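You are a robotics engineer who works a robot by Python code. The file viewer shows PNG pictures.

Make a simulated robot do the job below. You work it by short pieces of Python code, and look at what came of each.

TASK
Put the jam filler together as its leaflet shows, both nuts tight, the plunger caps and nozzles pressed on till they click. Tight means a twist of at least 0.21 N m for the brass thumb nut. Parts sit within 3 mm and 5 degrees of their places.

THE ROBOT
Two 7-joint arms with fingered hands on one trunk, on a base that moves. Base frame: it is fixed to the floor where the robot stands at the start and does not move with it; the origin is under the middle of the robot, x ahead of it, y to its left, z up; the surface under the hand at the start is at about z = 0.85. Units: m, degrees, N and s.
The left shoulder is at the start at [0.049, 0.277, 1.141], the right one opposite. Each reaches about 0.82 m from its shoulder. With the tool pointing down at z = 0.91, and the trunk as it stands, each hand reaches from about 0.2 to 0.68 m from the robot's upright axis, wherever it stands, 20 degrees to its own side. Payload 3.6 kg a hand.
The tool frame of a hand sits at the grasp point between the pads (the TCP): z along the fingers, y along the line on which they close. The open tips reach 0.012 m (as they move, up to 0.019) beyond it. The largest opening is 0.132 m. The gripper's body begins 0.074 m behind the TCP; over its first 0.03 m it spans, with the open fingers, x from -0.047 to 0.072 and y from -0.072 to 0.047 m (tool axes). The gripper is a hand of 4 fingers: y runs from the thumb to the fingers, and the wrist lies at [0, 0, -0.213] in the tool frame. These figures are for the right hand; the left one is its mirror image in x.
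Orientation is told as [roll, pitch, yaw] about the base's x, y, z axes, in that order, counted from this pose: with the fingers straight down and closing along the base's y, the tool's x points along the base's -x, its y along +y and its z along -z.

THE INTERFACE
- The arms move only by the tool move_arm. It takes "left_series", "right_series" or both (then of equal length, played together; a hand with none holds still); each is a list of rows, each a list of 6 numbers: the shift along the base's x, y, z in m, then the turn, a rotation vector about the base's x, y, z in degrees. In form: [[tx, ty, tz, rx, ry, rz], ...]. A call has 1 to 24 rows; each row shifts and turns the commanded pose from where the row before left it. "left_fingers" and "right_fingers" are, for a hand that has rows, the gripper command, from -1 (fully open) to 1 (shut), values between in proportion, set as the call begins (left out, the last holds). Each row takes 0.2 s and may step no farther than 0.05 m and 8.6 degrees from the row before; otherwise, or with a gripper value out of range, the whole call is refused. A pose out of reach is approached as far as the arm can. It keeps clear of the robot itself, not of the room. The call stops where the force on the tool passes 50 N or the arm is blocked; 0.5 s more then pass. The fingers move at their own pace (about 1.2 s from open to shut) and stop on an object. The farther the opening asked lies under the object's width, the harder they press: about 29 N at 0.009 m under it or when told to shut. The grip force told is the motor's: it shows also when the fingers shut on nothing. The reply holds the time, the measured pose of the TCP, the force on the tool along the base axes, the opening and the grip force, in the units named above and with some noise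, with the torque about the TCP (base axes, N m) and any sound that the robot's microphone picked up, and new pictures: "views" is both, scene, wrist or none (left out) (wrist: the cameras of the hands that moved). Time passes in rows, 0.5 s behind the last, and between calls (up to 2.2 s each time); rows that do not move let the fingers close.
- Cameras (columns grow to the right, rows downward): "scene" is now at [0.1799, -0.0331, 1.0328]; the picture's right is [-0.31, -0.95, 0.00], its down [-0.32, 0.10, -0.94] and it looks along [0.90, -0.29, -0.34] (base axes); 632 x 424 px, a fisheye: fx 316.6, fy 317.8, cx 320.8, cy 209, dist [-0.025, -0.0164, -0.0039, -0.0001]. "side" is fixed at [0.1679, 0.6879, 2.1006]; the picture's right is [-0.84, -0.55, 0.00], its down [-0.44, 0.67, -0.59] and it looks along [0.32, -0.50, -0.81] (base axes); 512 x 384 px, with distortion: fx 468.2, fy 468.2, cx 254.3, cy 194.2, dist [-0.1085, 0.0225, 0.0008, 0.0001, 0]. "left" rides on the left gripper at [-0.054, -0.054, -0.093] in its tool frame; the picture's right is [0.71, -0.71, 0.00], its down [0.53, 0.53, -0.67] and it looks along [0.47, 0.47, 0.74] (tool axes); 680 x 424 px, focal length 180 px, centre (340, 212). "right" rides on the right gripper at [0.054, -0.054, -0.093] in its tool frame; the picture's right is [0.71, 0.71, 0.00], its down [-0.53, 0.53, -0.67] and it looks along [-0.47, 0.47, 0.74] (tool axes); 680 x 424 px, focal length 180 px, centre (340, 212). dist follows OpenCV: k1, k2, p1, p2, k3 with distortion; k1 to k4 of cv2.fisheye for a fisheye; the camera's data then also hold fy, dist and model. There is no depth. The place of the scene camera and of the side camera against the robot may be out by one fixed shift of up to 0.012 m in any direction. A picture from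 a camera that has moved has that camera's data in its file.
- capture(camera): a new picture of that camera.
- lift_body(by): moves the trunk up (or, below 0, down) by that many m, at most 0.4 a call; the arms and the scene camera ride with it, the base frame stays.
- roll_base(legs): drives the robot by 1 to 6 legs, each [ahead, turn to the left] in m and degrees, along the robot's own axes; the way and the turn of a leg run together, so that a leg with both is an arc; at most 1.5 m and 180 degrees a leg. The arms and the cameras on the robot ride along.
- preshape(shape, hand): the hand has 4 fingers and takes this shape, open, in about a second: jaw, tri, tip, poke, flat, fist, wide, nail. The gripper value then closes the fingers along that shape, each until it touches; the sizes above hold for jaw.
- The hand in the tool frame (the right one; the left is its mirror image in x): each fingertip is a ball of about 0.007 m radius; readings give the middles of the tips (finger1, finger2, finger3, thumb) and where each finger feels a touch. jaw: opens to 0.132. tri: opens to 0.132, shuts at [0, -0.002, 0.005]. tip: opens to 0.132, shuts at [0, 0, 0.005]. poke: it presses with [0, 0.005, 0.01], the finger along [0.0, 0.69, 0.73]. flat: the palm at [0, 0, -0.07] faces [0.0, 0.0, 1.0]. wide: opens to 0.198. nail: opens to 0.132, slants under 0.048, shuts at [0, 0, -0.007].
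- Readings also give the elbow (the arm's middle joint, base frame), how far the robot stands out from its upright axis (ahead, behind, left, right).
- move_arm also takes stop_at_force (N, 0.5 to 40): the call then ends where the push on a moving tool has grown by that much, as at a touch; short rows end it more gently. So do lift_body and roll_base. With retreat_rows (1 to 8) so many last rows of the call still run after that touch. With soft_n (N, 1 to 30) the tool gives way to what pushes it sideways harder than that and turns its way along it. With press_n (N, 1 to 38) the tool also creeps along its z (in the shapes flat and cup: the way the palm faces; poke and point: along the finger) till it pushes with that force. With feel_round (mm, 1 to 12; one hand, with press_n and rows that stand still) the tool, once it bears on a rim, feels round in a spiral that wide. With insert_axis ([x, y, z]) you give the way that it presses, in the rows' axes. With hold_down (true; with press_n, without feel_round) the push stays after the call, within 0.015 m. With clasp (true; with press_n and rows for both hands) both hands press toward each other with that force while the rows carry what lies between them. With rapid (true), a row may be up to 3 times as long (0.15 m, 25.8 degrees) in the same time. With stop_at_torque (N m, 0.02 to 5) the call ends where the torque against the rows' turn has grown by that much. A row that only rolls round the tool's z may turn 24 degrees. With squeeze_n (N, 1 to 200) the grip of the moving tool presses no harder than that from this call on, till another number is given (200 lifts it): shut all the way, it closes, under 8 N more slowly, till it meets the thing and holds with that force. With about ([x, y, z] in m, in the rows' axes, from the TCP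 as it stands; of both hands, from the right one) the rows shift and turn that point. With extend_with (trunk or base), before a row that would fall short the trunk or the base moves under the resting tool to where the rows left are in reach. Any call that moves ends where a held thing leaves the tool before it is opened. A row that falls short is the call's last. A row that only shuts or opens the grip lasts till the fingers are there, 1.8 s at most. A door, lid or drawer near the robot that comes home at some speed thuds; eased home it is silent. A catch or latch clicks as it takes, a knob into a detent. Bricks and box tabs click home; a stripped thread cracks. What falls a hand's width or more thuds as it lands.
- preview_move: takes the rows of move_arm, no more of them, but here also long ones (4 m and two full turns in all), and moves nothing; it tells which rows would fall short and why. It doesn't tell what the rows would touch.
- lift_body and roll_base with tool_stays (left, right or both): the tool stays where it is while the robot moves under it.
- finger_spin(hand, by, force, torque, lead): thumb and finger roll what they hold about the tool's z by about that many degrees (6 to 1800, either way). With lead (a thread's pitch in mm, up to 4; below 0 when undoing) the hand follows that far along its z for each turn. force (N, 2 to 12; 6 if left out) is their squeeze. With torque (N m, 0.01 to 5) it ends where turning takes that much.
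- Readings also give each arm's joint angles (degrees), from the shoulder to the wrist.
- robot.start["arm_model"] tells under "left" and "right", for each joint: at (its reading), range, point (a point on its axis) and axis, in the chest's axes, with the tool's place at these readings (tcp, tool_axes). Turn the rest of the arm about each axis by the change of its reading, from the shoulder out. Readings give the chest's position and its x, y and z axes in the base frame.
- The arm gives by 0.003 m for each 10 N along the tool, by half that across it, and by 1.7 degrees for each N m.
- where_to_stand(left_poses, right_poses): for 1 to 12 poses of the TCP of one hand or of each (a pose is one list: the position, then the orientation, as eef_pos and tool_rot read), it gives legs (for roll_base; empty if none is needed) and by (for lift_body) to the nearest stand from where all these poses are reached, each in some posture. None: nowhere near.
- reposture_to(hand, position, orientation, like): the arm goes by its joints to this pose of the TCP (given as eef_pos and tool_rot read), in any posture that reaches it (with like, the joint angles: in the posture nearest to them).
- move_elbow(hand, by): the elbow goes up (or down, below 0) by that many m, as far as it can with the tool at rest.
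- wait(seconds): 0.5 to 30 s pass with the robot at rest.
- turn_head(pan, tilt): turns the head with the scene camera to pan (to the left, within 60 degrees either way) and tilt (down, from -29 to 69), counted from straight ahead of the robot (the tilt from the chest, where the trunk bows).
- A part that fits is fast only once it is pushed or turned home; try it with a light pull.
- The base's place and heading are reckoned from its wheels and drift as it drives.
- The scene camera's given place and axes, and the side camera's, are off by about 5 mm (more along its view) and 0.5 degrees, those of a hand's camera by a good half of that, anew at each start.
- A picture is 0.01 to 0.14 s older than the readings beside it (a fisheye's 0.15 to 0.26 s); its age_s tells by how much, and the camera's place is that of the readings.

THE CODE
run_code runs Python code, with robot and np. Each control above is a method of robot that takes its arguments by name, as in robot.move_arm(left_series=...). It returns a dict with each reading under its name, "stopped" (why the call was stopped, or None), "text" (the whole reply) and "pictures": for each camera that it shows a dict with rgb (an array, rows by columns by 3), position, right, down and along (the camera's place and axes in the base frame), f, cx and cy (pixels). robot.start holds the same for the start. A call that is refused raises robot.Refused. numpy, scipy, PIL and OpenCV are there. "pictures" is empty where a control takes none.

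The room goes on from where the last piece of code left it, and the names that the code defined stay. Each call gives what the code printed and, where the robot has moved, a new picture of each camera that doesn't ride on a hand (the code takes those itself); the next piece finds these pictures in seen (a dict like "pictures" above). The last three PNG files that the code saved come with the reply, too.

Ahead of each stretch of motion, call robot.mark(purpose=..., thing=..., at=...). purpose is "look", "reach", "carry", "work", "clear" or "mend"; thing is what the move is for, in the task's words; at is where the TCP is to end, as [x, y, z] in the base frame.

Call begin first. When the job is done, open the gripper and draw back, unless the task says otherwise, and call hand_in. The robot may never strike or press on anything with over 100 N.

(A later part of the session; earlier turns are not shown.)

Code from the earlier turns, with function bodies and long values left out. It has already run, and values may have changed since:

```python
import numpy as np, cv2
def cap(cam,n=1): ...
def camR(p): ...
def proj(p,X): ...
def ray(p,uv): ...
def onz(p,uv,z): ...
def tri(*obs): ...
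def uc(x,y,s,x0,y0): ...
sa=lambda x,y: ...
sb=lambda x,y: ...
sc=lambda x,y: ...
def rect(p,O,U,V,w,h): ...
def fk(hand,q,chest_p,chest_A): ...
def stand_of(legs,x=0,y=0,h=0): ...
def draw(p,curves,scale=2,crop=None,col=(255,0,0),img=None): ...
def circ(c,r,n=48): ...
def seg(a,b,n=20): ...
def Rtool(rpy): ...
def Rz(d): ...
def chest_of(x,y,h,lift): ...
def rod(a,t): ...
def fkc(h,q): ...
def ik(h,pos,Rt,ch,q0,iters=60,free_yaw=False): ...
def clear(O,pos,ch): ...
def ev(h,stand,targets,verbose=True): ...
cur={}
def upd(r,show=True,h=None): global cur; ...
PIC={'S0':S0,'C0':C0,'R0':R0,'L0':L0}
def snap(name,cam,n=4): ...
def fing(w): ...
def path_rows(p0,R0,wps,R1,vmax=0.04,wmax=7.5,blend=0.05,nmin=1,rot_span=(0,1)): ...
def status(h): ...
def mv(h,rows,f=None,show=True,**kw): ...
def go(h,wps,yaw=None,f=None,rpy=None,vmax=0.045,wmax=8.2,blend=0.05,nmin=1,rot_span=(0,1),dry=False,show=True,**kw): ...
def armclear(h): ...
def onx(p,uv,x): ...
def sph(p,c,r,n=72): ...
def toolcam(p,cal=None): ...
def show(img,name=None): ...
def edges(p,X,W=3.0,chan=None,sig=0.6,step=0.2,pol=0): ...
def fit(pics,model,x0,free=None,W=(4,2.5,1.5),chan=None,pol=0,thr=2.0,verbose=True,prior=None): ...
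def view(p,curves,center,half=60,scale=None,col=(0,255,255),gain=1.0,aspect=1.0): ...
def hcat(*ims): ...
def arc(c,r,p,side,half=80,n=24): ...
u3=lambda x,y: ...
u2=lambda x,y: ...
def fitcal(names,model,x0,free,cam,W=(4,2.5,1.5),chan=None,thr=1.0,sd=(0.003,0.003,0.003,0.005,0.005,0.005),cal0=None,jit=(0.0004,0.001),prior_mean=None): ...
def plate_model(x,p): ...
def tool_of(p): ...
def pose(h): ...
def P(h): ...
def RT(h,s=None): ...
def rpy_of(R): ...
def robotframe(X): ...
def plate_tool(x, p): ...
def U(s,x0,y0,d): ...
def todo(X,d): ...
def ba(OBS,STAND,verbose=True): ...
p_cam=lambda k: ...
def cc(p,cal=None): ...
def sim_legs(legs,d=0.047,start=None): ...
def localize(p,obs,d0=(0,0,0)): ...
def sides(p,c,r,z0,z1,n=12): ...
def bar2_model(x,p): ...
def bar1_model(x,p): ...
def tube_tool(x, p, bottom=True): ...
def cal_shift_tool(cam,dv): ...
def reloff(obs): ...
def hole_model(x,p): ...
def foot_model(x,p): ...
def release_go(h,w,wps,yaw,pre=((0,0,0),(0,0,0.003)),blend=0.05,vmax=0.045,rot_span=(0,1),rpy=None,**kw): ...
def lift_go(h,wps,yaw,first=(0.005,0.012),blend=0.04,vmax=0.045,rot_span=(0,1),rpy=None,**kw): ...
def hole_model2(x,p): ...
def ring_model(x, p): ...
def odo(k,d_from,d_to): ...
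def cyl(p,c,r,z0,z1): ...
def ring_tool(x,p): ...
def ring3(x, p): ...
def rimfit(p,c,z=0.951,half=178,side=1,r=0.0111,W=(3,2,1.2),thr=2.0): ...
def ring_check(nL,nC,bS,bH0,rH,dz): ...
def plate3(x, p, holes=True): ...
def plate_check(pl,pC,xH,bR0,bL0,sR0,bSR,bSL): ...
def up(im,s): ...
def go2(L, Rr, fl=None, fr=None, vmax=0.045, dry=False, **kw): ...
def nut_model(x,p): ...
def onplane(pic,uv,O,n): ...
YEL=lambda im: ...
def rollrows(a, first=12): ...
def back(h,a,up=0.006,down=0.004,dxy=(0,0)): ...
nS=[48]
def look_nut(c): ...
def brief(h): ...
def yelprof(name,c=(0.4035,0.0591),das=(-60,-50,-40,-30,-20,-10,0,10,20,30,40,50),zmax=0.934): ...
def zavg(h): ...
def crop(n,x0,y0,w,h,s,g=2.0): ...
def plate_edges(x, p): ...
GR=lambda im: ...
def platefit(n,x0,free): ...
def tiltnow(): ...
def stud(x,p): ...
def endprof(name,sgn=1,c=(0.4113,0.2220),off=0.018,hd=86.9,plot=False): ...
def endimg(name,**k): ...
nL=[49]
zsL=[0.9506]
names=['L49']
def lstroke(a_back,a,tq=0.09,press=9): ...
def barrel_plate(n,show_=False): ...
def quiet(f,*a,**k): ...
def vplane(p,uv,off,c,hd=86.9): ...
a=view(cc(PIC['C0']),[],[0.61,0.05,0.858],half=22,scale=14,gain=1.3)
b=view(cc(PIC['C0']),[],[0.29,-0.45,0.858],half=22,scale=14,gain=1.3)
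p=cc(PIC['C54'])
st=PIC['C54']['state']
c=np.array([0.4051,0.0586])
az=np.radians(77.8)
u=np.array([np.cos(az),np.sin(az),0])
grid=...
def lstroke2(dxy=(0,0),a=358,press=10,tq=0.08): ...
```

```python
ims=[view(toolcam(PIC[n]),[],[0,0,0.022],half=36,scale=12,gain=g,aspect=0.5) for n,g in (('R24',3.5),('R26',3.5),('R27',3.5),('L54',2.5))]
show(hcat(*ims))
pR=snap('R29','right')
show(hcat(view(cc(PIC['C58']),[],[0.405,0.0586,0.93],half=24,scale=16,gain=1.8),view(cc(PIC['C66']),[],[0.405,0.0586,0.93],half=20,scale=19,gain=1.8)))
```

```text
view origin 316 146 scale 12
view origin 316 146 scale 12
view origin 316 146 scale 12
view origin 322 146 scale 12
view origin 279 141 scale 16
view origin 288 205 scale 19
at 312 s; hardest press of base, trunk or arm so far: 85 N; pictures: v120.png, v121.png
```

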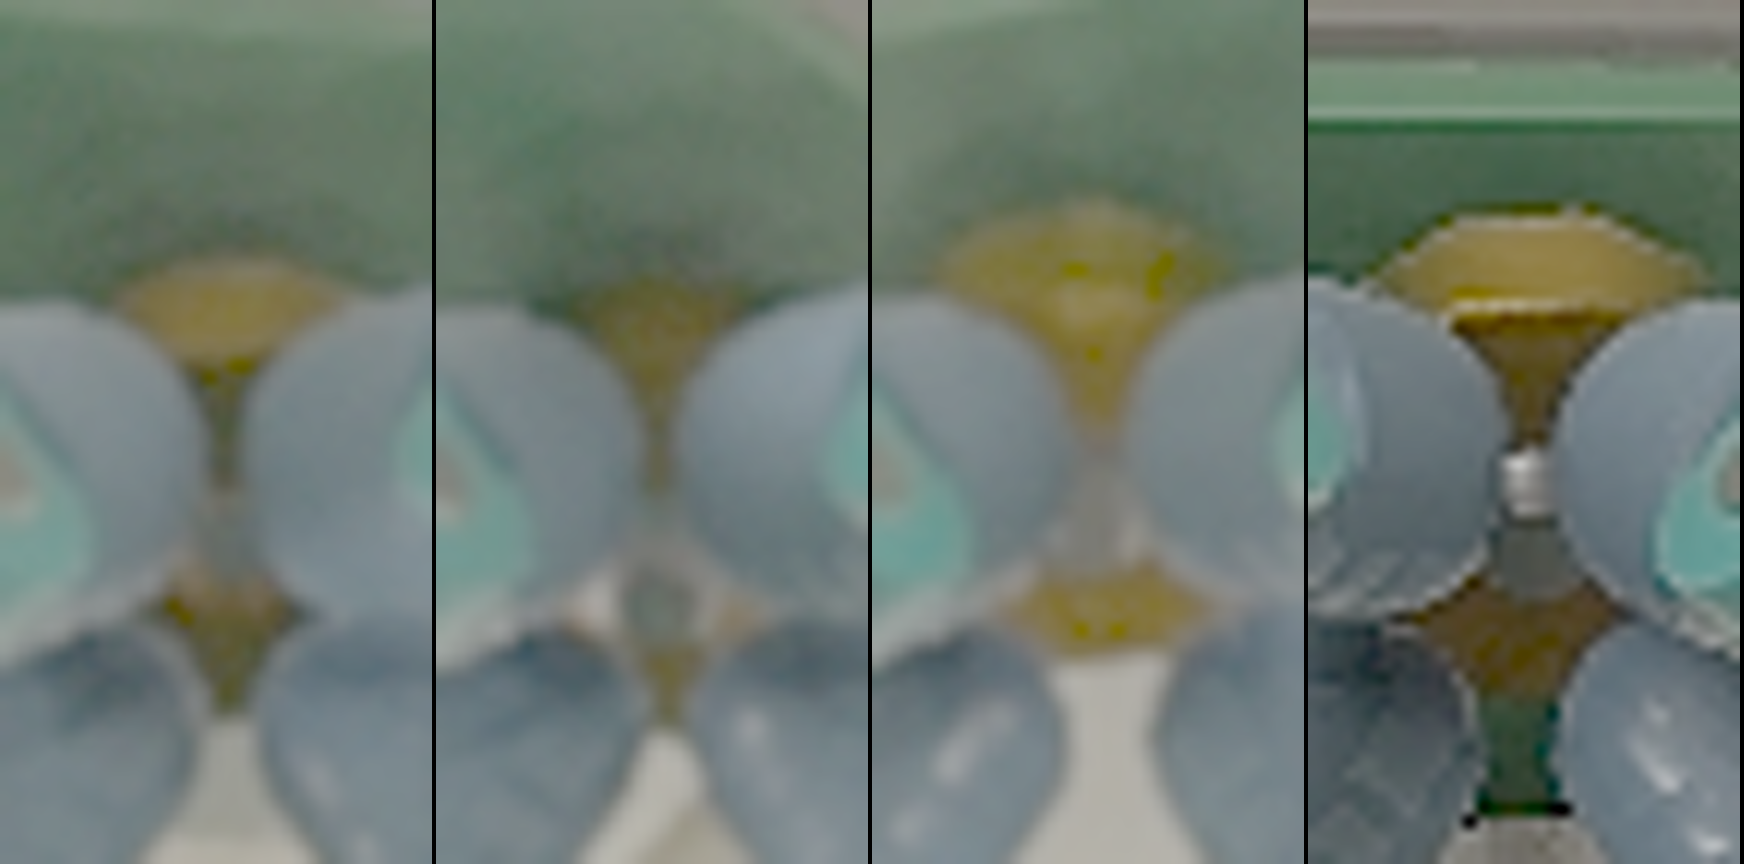

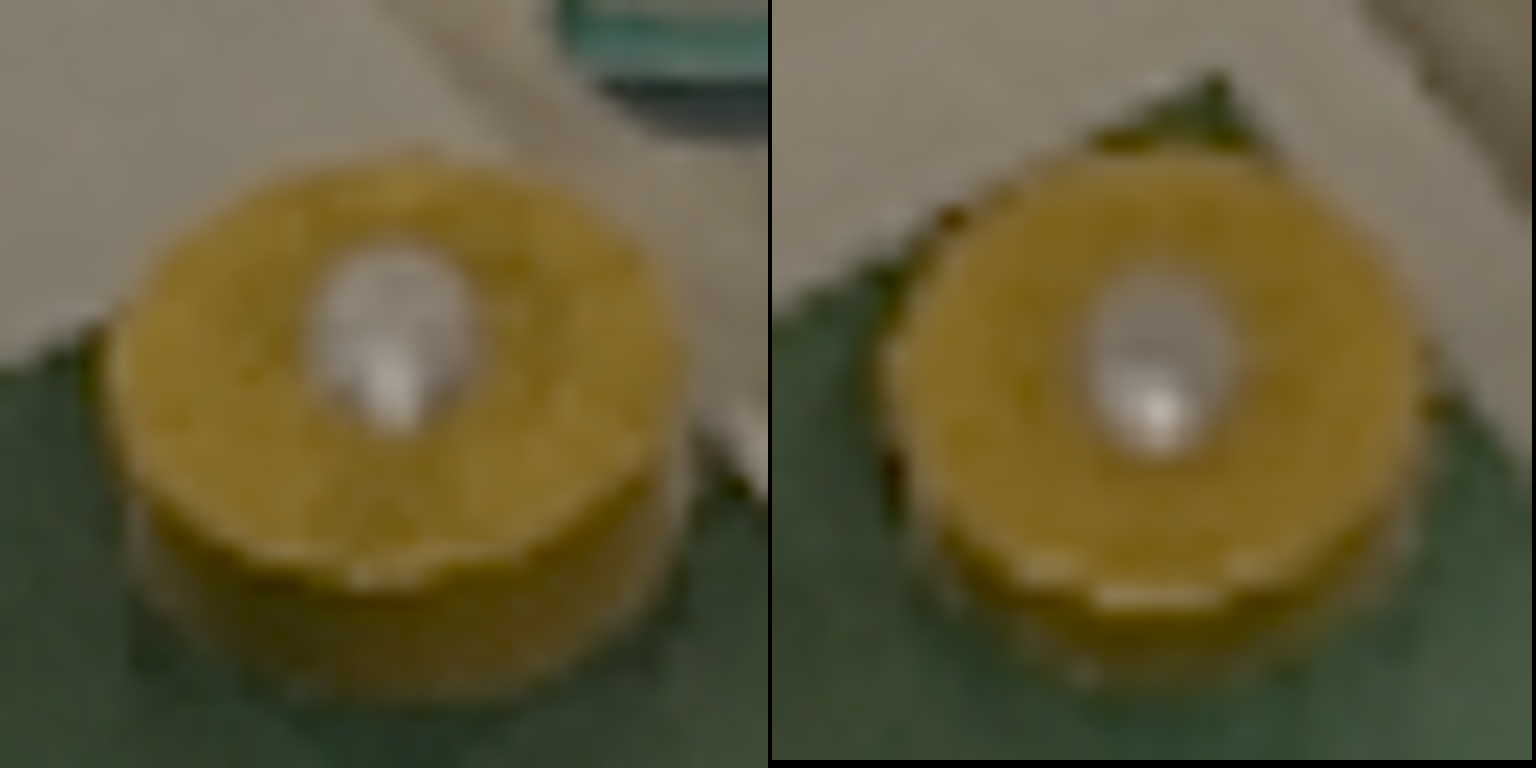

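```python
robot.mark(purpose='work',thing='tighten the brass thumb nut on the left stud',at=[0.4105,0.222,0.934])
mv('left',[[0,0,0.005,0,0,0],[0,0.0007,0,0,0,6.5],[0,0,0,0,0,6.5],[0,0,0,0,0,6],[0,0,-0.005,0,0,0],[0,0,-0.005,0,0,0],[0,0,-0.0045,0,0,0]],f=fing(0.037),show=False); brief('left'); print(cur['left_fingertips'],zavg('left'))
nL[0]+=1; n='L%d'%nL[0]; pL=snap(n,'left'); T=toolcam(pL); zt=zavg('left')-0.9335; nS[0]+=1; pC=snap('C%d'%nS[0],'scene')
show(hcat(view(T,[circ([0,0,zt],0.014),circ([0,0,zt],0.004)],[0,0,0],half=60,scale=7,gain=2.0),view(cc(pC),[],[0.41,0.2,0.94],half=60,scale=7,gain=2.0)))
```

```text
t 313.4 stop None pos [0.4125, 0.2242, 0.9335] rot [0.0, 0.1, 150.2] F [-0.5, -0.7, 0.0] M [0.01, 0.01, -0.03] w 0.0365 elbow [0.5898, 0.2691, 1.3704] q7 -126.7 touch None None
[[-0.0249, 0.0008, 0.0061], [-0.0002, 0.0246, 0.0054], [0.0255, 0.0, 0.0051], [0.0005, -0.0257, 0.0052]] 0.9331837254908946
view origin 280 140 scale 7
view origin 124 233 scale 7
at 313 s; hardest press of base, trunk or arm so far: 85 N; pictures: scene, side, v122.png
```

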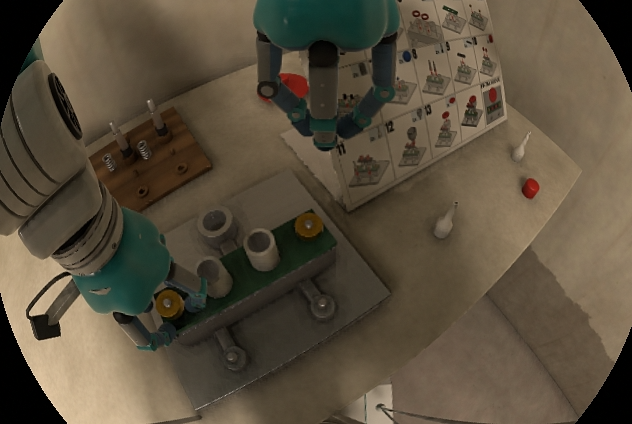

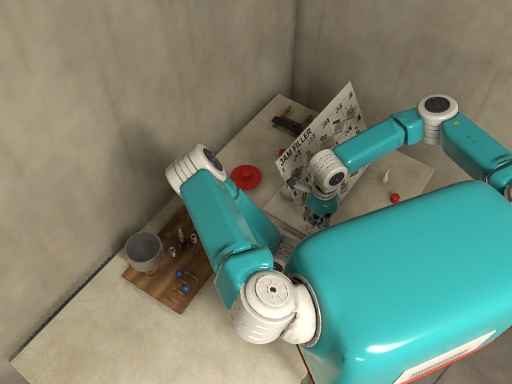

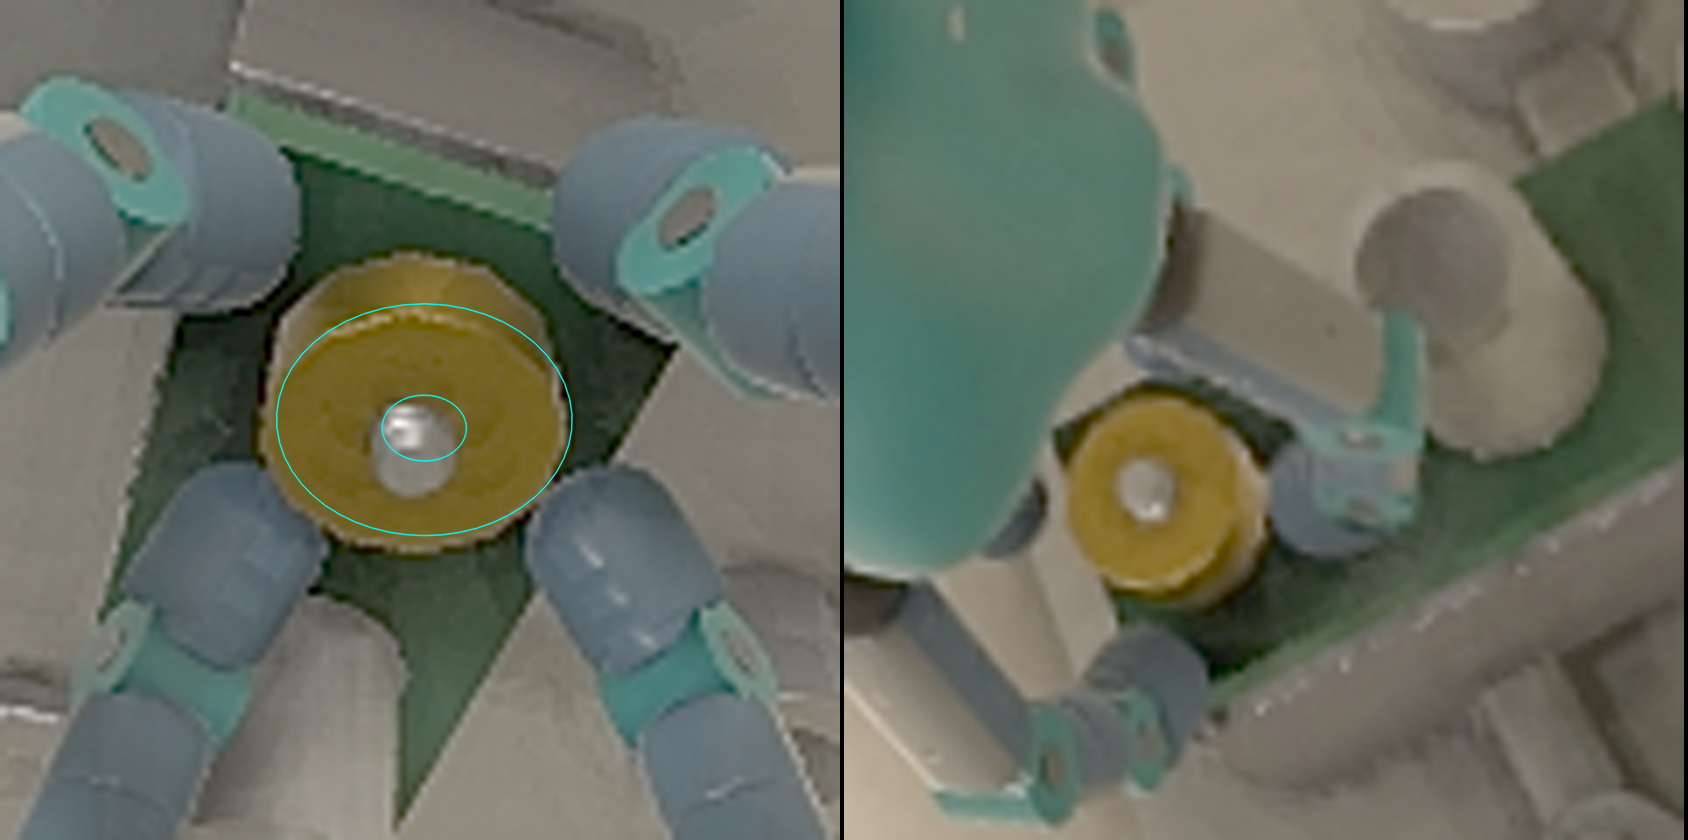

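```python
cL=cc(pL); X=onz(cL,uc(413,464,7,280,140),0.9387); d=X-P('left'); print(X,d, onz(cL,uc(413,441,7,280,140),0.934))
mv('left',[[d[0],d[1],0.0005,0,0,0]]+[[0,0,0,0,0,0]]*3,f=1,squeeze_n=26)
mv('left',[[0,0,0,0,0,-2]]*19,stop_at_torque=0.30)
print(cur['text'][-400:])
```

```text
[0.412  0.2247 0.9387] [-0.001  -0.      0.0058] [0.4122 0.2236 0.934 ]
t=314.7 stopped=None left pos=[0.4103, 0.2238, 0.9311] rot=[0.0, 0.1, 150.1] F=[0.1, -0.5, 0.0] M=[0.01, -0.01, -0.06] w=0.0233 grip=26.2 elbow=[0.5916, 0.2674, 1.3687] q=[90.3, 23.9, -132.1, 125.4, -132.5, 44.0, -126.6]
    left_mean force: [0.0, 0.12, 0.66]
    left_fingertips: [[-0.0158, 0.0006, 0.0053], [-0.0002, 0.0183, 0.005], [0.0181, -0.0008, 0.0051], [0.0007, -0.0163, 0.0038]]
    left_touch: [[-0.0125, 0.0005, 0.0052], [-0.0001, 0.0142, 0.0042], [0.0138, 0.0003, 0.0055], [0.0002, -0.0126, 0.0036]]
    left joints allow a turn about the tool's z of: [80.0, -360.0]
    hardest press of base, trunk or arm so far: 85 N
    stops so far: 2
t=319.0 stopped=None left pos=[0.4108, 0.2237, 0.931] rot=[-0.3, 0.4, 112.8] F=[1.9, 2.4, -0.8] M=[0.02, -0.02, 0.2] w=0.0233 grip=25.4 elbow=[0.5655, 0.2359, 1.391] q=[96.7, 17.5, -138.0, 125.5, -136.3, 37.3, -153.3]
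    left_fingertips: [[-0.0158, 0.0006, 0.0053], [-0.0002, 0.0183, 0.005], [0.0181, -0.0008, 0.0051], [0.0007, -0.0163, 0.0038]]
    left_touch: [[-0.0123, 0.0002, 0.0051], [-0.001, 0.0142, 0.004], [0.0144, -0.0003, 0.0051], [0.0002, -0.0136, 0.0041]]
    left joints allow a turn about the tool's z of: [40.0, -360.0]
    hardest press of base, trunk or arm so far: 85 N
    stops so far: 2
a turn about the tool's z of: [40.0, -360.0]
trunk travel left (down, up): [-0.638, 0.038]
robot x, y, heading: [0.1333, 0.242, -36.5]
stands out: [0.423, 0.25, 0.345, 0.359]
chest position: [0.1322, 0.2402, 1.3589]
chest axes: [[0.8026, -0.5966, -0.0015], [0.5966, 0.8026, -0.0004], [0.0015, -0.0006, 1.0]]
head pan, tilt: [0.0, 54.9]
hardest press of base, trunk or arm so far: 85 N
stops so far: 2
at 319 s; hardest press of base, trunk or arm so far: 85 N; pictures: scene, side
```

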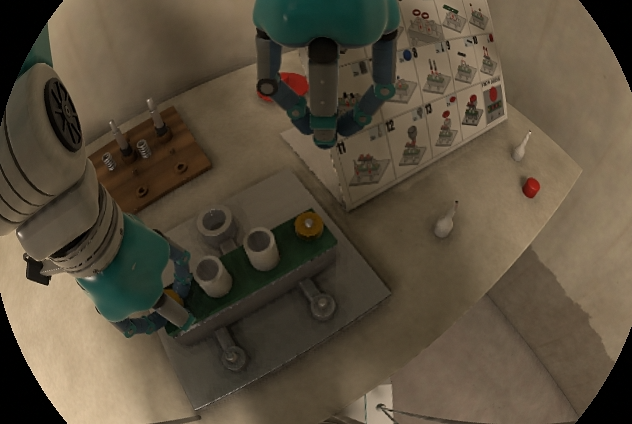

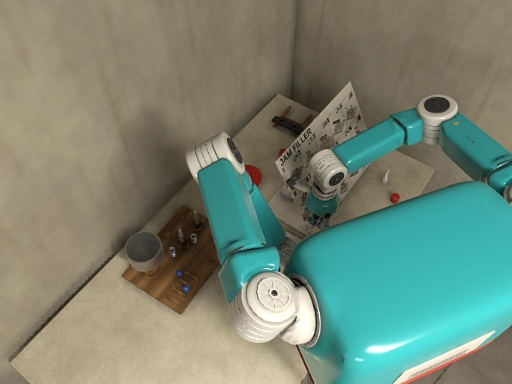

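```python
n0='C%d'%nS[0]; nS[0]+=1; n1='C%d'%nS[0]; snap(n1,'scene')
print(n0,quiet(barrel_plate,n0)[0]); print(n1,quiet(barrel_plate,n1)[0])
a=PIC[n0]['rgb'].astype(float).mean(2); b=PIC[n1]['rgb'].astype(float).mean(2)
im=np.stack([a,b,b],2)*1.5
show(up(np.clip(im[80:424,20:600],0,255),3))
```

```text
C67 [(np.float64(0.4086), np.float64(0.1127), np.float64(0.9169)), (np.float64(0.4112), np.float64(0.1677), np.float64(0.9185))]
C68 [(np.float64(0.4085), np.float64(0.1129), np.float64(0.9167)), (np.float64(0.4113), np.float64(0.1679), np.float64(0.9182))]
at 319 s; hardest press of base, trunk or arm so far: 85 N; pictures: v123.png
```

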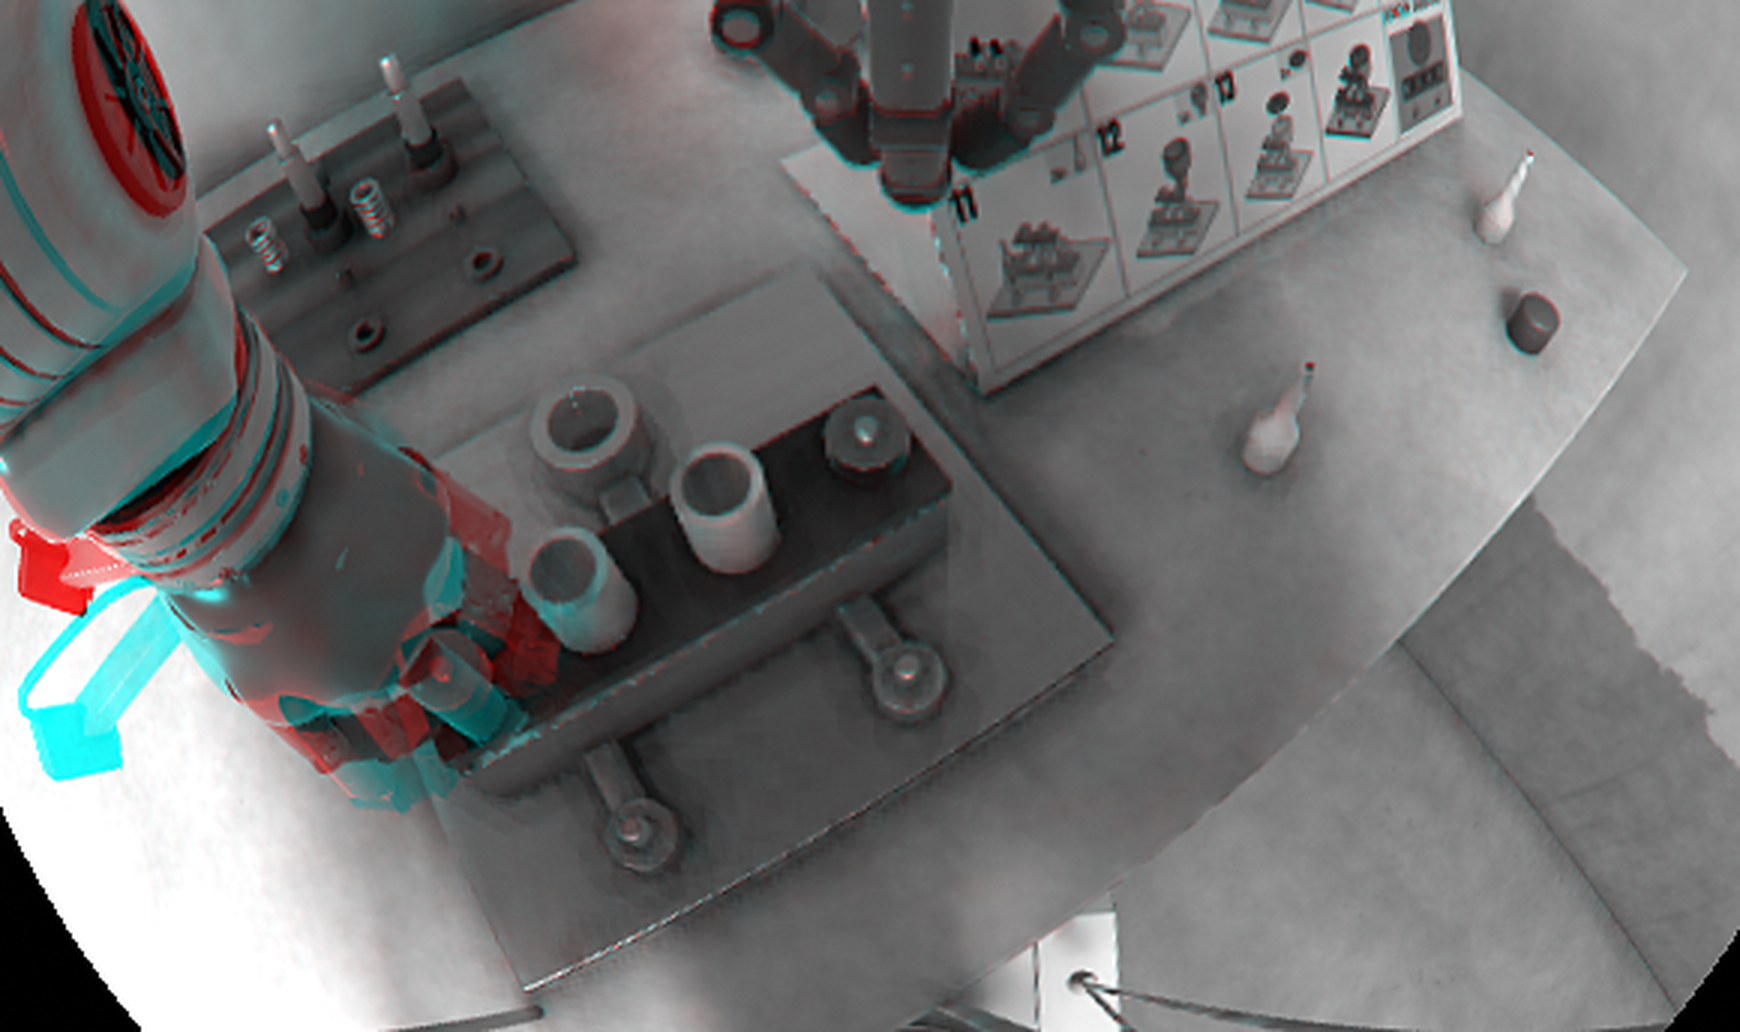

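```python
mv('left',[[0,0,0,0,0,0.5],[0,0,0.001,0,0,2],[0,0,0.001,0,0,8],[0,0,0,0,0,19],[0,0,0,0,0,8]],f=fing(0.035),show=False); brief('left')
mv('left',[[0,0,0,0,0,0]]*3,f=1,squeeze_n=28,show=False); brief('left'); print(cur['left_fingertips'])
mv('left',[[0,0,0,0,0,-1.5]]*24,stop_at_torque=0.30)
print([l for l in cur['text'].split('\n') if 'sound' in l or 'crack' in l or 'click' in l])
```

```text
t 320.5 stop None pos [0.4101, 0.2237, 0.9356] rot [-0.1, 0.2, 150.3] F [-0.8, 0.3, 0.2] M [0.02, -0.01, 0.04] w 0.0351 elbow [0.5947, 0.2767, 1.3631] q7 -129.6 touch None None
t 322.5 stop None pos [0.4102, 0.224, 0.9347] rot [-0.1, 0.2, 150.3] F [-0.5, -0.1, -3.7] M [0.01, -0.02, 0.08] w 0.0243 elbow [0.598, 0.2803, 1.361] q7 -129.6 touch [[-0.0126, 0.0008, 0.0043], [0.0, 0.0138, 0.0055], [0.0137, 0.0009, 0.0041], [-0.0002, -0.0128, 0.004]] None
[[-0.0159, -0.0002, 0.0035], [-0.0006, 0.0171, 0.0049], [0.0165, 0.0004, 0.0042], [-0.0005, -0.0167, 0.0043]]
t=328.9 stopped=stopped in row 23 (left hand): the torque grew by the amount asked; the commanded pose is now the measured one left pos=[0.4105, 0.2241, 0.9343] rot=[0.0, 0.2, 118.2] F=[-0.7, 0.5, 0.1] M=[-0.02, 0.01, 0.35] w=0.0241 grip=28.1 elbow=[0.5724, 0.2426, 1.3883] q=[95.6, 19.4, -136.6, 125.8, -135.1, 38.5, -150.7]
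    left_fingertips: [[-0.0159, -0.0002, 0.0035], [-0.0005, 0.0169, 0.0043], [0.0165, 0.0004, 0.0042], [-0.0005, -0.0167, 0.0043]]
    left_touch: [[-0.013, -0.0012, 0.0041], [-0.0007, 0.014, 0.004], [0.0144, 0.0007, 0.0037], [0.0002, -0.0133, 0.0041]]
    left joints allow a turn about the tool's z of: [50.0, -360.0]
    hardest press of base, trunk or arm so far: 85 N
    stops so far: 2
    stopped in row 23 (left hand): the torque grew by the amount asked; the commanded pose is now the measured one
[]
at 329 s; hardest press of base, trunk or arm so far: 85 N; pictures: scene, side
```

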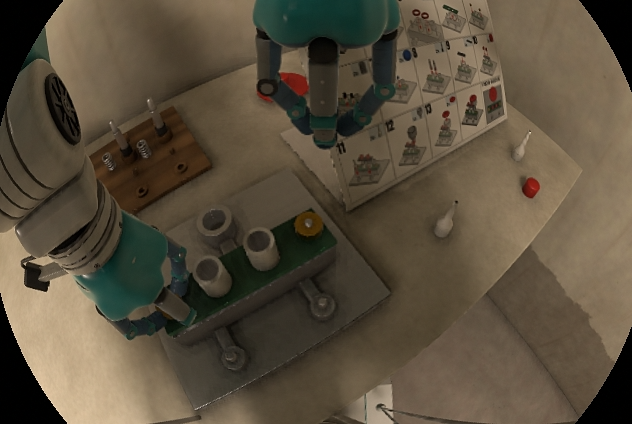

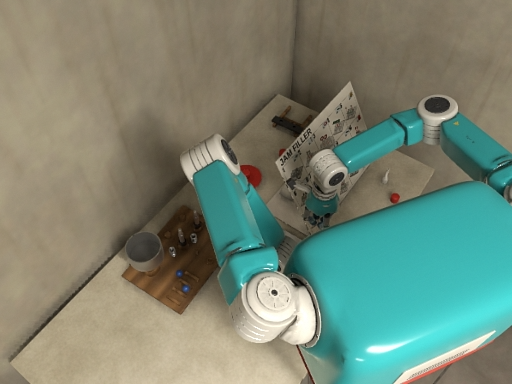

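```python
robot.mark(purpose='reach',thing='first spring (left hand), right brass thumb nut (right hand)',at=[0.68,0.19,1.02])
pl=P('left'); pr=(np.array(cur['right_eef_pos'])+P('right'))/2; print(pl,pr)
pre=[[0,0,0,0,0,0.5],[0,0,0.004,0,0,2],[0,0,0.016,0,0,4]]
L=pre+path_rows(pl+[0,0,0.02],RT('left'),[[pl[0],pl[1],1.0],[0.55,0.21,1.02],[0.68,0.19,1.02]],np.array([0,0,168.0]),0.045,8.3,0.04,21,(0,1))
Rr=[[0]*6]*12+path_rows(pr,RT('right'),[[0.4023,0.0594,0.99],[0.4023,0.0594,0.953]],Rtool([0,0,138]),0.045,8.2,0.03,len(L)-12,(0,1))
print(len(L),len(Rr))
t=robot.preview_move(left_series=L,right_series=Rr)['text']; print(t)
if 'every row' in t and len(L)==len(Rr)<=24:
    r=robot.move_arm(left_series=L,right_series=Rr,left_fingers=fing(0.034)); upd(r,False); brief('left'); brief('right')
    pR=snap('R30','right'); T=toolcam(pR); nS[0]+=1; pC=snap('C%d'%nS[0],'scene'); nL[0]+=1; pL=snap('L%d'%nL[0],'left'); print(nS,nL)
    zt=zavg('right')-0.9345
    show(hcat(view(T,[circ([0,0,zt],0.014),circ([0,0,zt],0.004)],[0,0,0.005],half=55,scale=7,gain=2.0),view(cc(pC),[],[0.41,0.14,0.93],half=100,scale=5,gain=2.0)))
    show(up(pL['rgb'],2.6))
```

```text
[0.4121 0.2224 0.9348] [0.4026 0.0361 1.053 ]
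26 26
Traceback (most recent call last):
  File "code148", line 8, in <module>
    t=robot.preview_move(left_series=L,right_series=Rr)['text']; print(t)
      ~~~~~~~~~~~~~~~~~~^^^^^^^^^^^^^^^^^^^^^^^^^^^^^^^
Refused: the rows must be a list of 1 to 24 entries
at 329 s; hardest press of base, trunk or arm so far: 85 N; pictures: none, as the robot has not moved
```

```python
L=pre+path_rows(pl+[0,0,0.02],RT('left'),[[pl[0],pl[1],1.0],[0.55,0.21,1.02],[0.68,0.19,1.02]],np.array([0,0,146.0]),0.045,8.4,0.04,21,(0,1))
Rr=[[0]*6]*12+path_rows(pr,RT('right'),[[0.4023,0.0594,0.99],[0.4023,0.0594,0.953]],Rtool([0,0,138]),0.045,8.2,0.03,len(L)-12,(0,1))
print(len(L),len(Rr))
t=robot.preview_move(left_series=L,right_series=Rr)['text']; print(t)
if 'every row' in t and len(L)==len(Rr)<=24:
    r=robot.move_arm(left_series=L,right_series=Rr,left_fingers=fing(0.034)); upd(r,False); brief('left'); brief('right')
    pR=snap('R30','right'); T=toolcam(pR); nS[0]+=1; pC=snap('C%d'%nS[0],'scene'); nL[0]+=1; pL=snap('L%d'%nL[0],'left'); print(nS,nL)
    zt=zavg('right')-0.9345
    show(hcat(view(T,[circ([0,0,zt],0.014),circ([0,0,zt],0.004)],[0,0,0.005],half=55,scale=7,gain=2.0),view(cc(pC),[],[0.41,0.14,0.93],half=100,scale=5,gain=2.0)))
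    show(up(pL['rgb'],2.6))
```

```text
24 24
every row is in reach
left fingertips at the last pose, as now bent (base frame): [[0.679, 0.175, 1.015], [0.696, 0.191, 1.015], [0.679, 0.208, 1.015], [0.663, 0.191, 1.015]]
right fingertips at the last pose, as now bent (base frame): [[0.411, 0.051, 0.949], [0.394, 0.05, 0.949], [0.394, 0.067, 0.949], [0.41, 0.068, 0.949]]
t 334.2 stop None pos [0.6797, 0.1909, 1.0208] rot [-0.2, 0.3, -90.0] F [0.5, 0.5, 0.1] M [0.0, 0.04, 0.01] w 0.0339 elbow [0.6362, 0.4014, 1.4263] q7 -93.9 touch None None
t 334.2 stop None pos [0.402, 0.0595, 0.9522] rot [0.1, 0.1, 138.0] F [1.1, -0.4, -0.5] M [0.0, 0.0, -0.03] w 0.0107 elbow [0.2445, -0.1641, 1.2595] q7 -167.7 touch None None
[69] [56]
view origin 279 141 scale 7
view origin 137 163 scale 5
at 334 s; hardest press of base, trunk or arm so far: 85 N; pictures: scene, side, v124.png, v125.png
```

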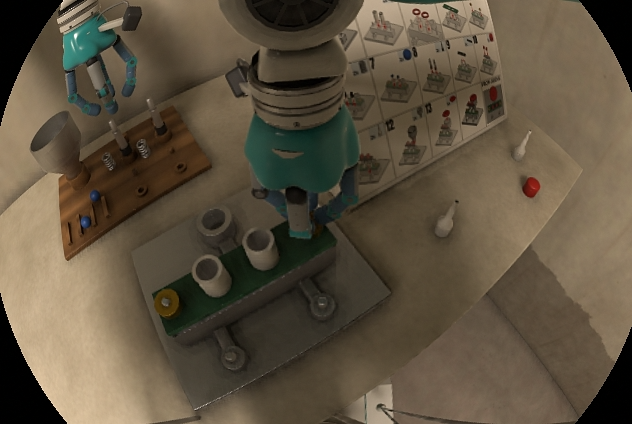

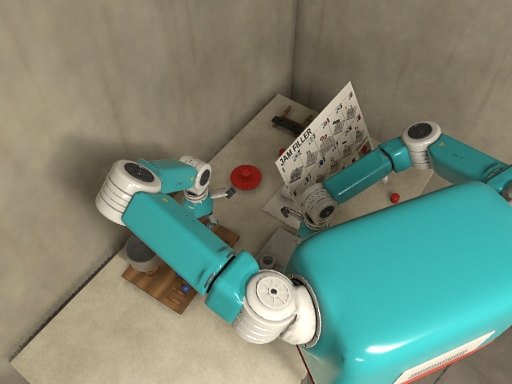

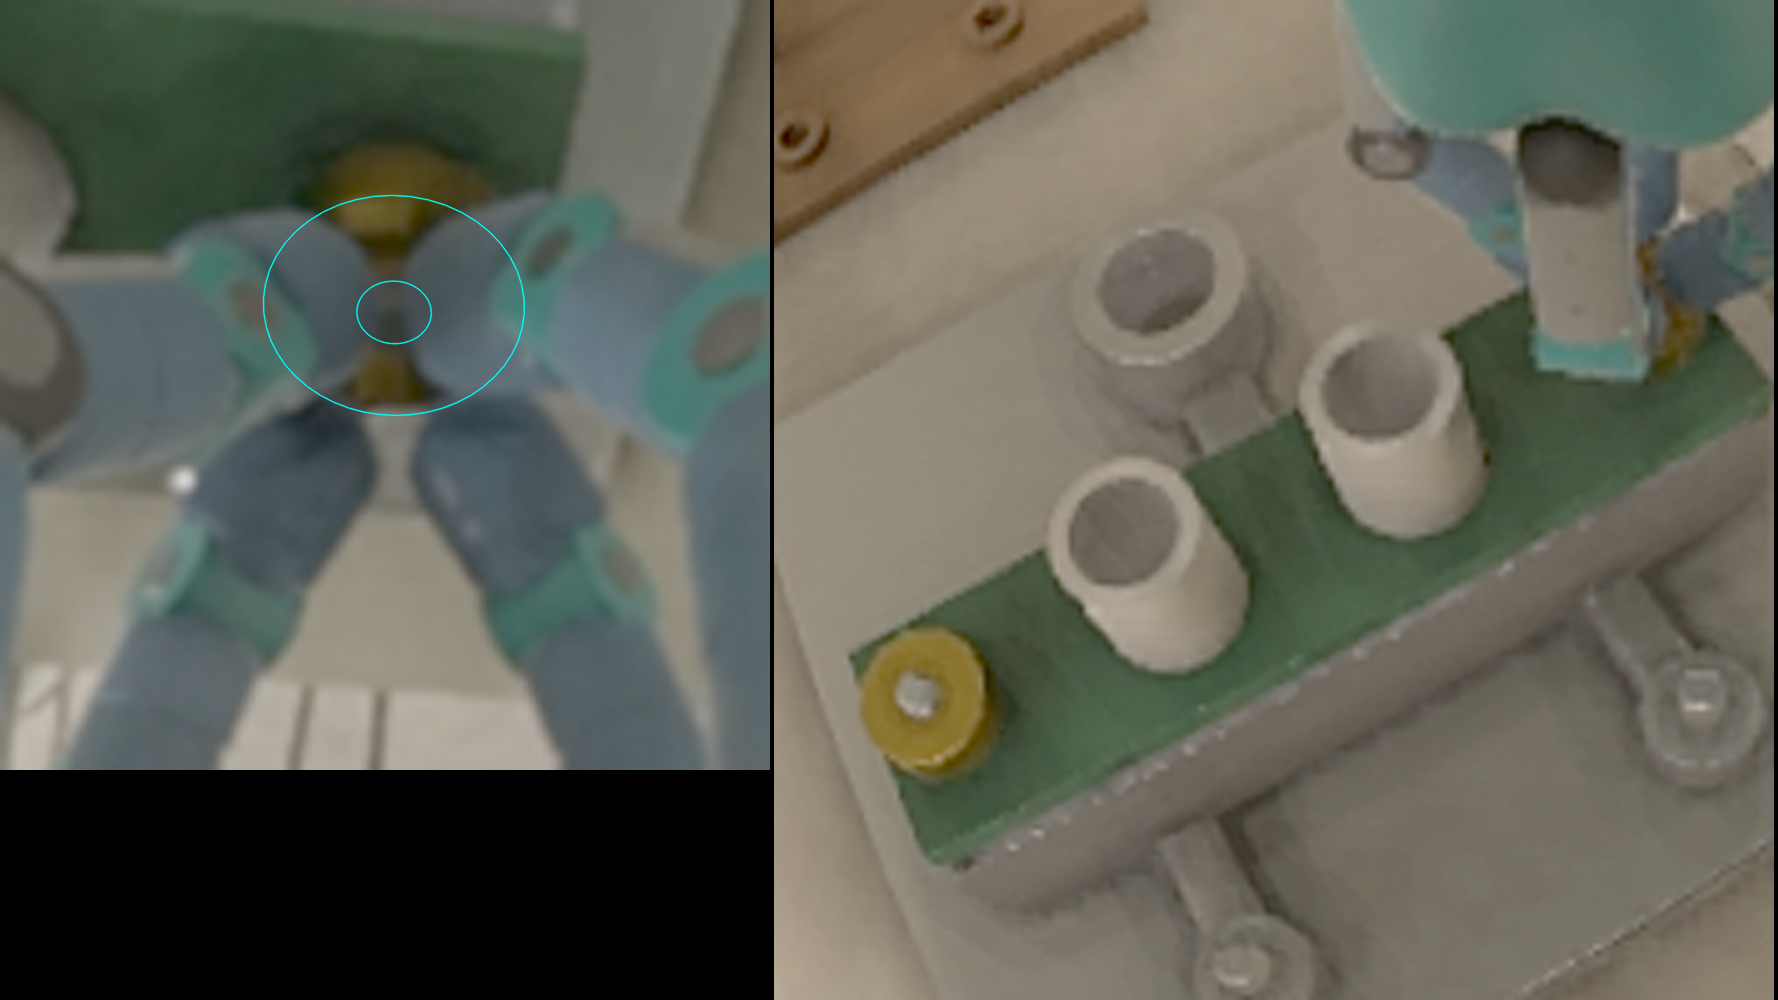

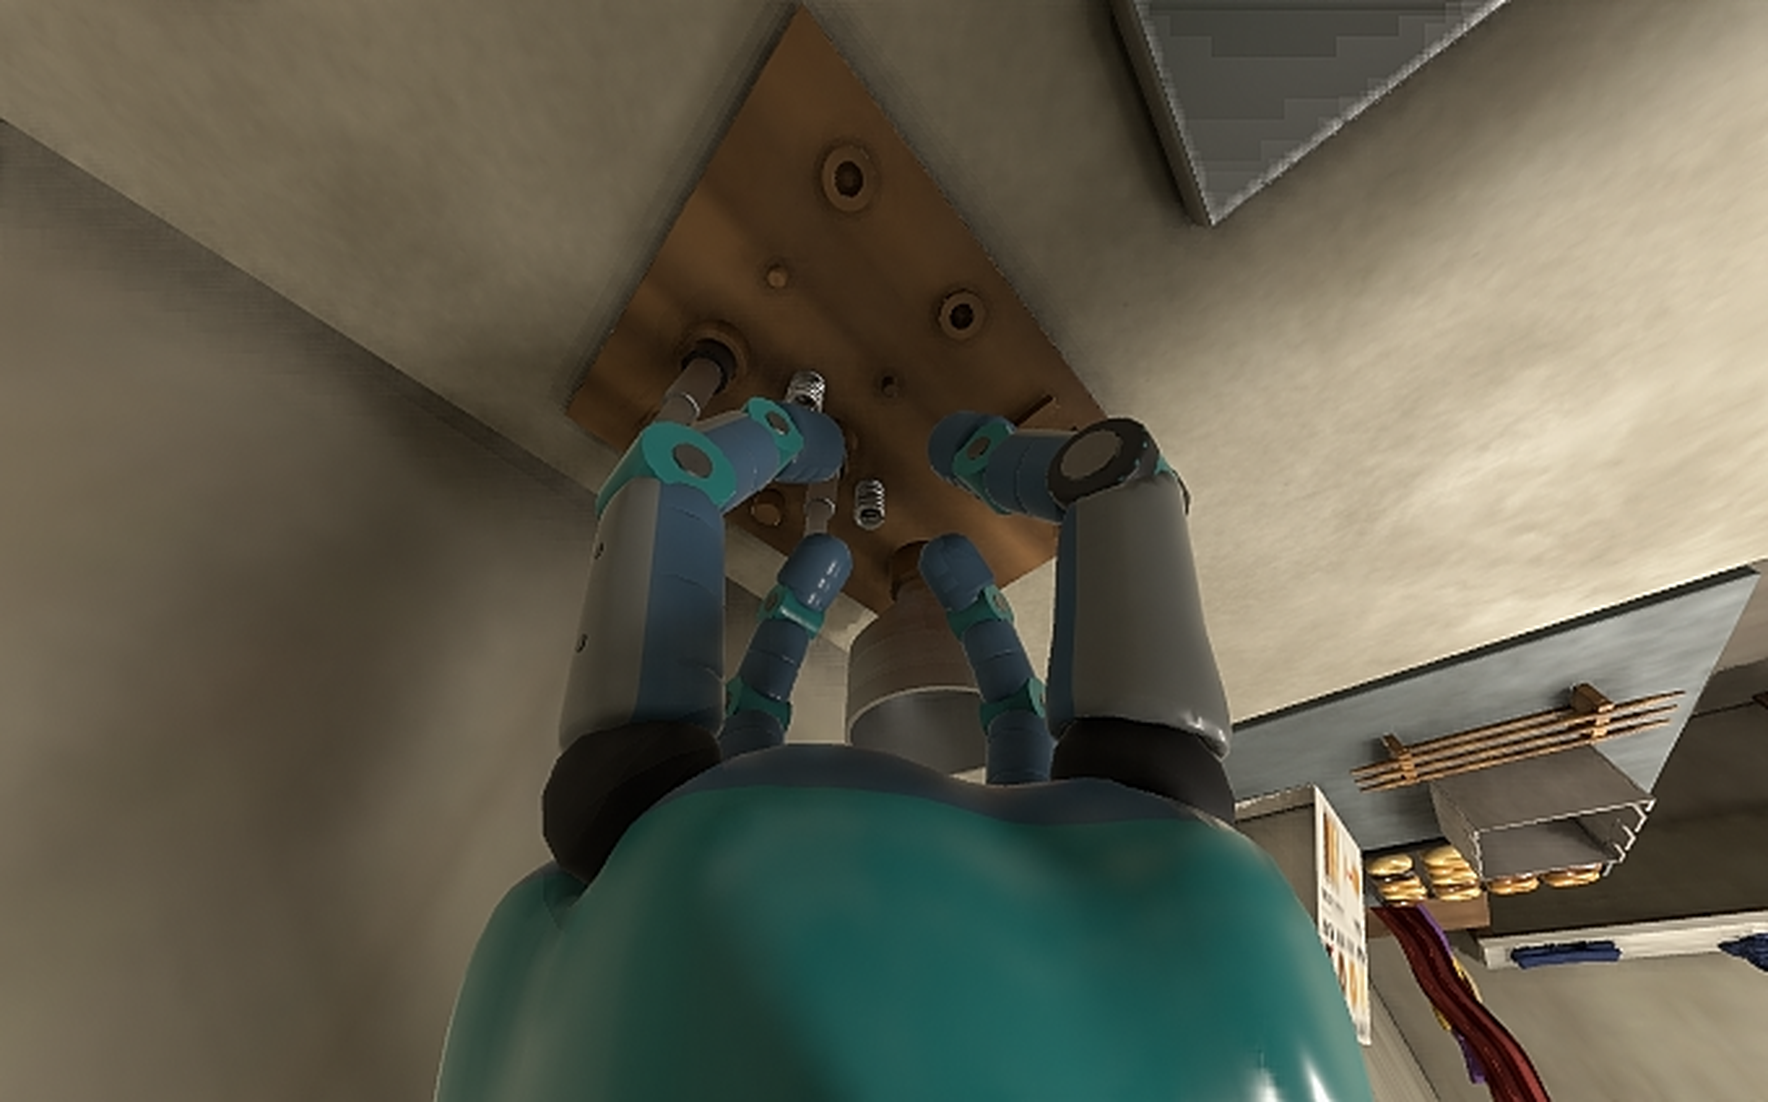

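```python
robot.mark(purpose='work',thing='screw down and tighten the brass thumb nut on the right stud',at=[0.4025,0.0595,0.934])
mv('right',[[0.0005,0,-0.005,0,0,0]],show=False)
mv('right',rollrows(-335),press_n=9,stop_at_torque=0.08,show=False); brief('right'); print(zavg('right'))
nS[0]+=1; n='C%d'%nS[0]; pC=snap(n,'scene'); print(quiet(barrel_plate,'C69')[0],quiet(barrel_plate,n)[0])
pR=snap('R31','right')
show(hcat(*[view(toolcam(PIC[k]),[],[0,0,0.022],half=36,scale=12,gain=3.5,aspect=0.5) for k in ('R26','R31')],view(cc(pC),[],[0.41,0.14,0.93],half=100,scale=5,gain=2.0)))
```

```text
t 338.6 stop None pos [0.4023, 0.0597, 0.9437] rot [-0.3, 0.1, 163.0] F [-1.2, -0.8, 9.2] M [0.02, -0.03, 0.03] w 0.0107 elbow [0.1345, -0.0359, 1.092] q7 128.4 touch [[0.0031, -0.0005, 0.0045], [0.0002, 0.0034, 0.0059], [-0.0032, 0.0007, 0.0059], [-0.0005, -0.0044, 0.0093]] None
0.9434529163207978
[(np.float64(0.4084), np.float64(0.1129), np.float64(0.917)), (np.float64(0.4112), np.float64(0.1679), np.float64(0.9182))] [(np.float64(0.4085), np.float64(0.113), np.float64(0.9168)), (np.float64(0.4112), np.float64(0.168), np.float64(0.9184))]
view origin 316 146 scale 12
view origin 316 146 scale 12
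view origin 137 164 scale 5
at 339 s; hardest press of base, trunk or arm so far: 85 N; pictures: scene, side, v126.png
```

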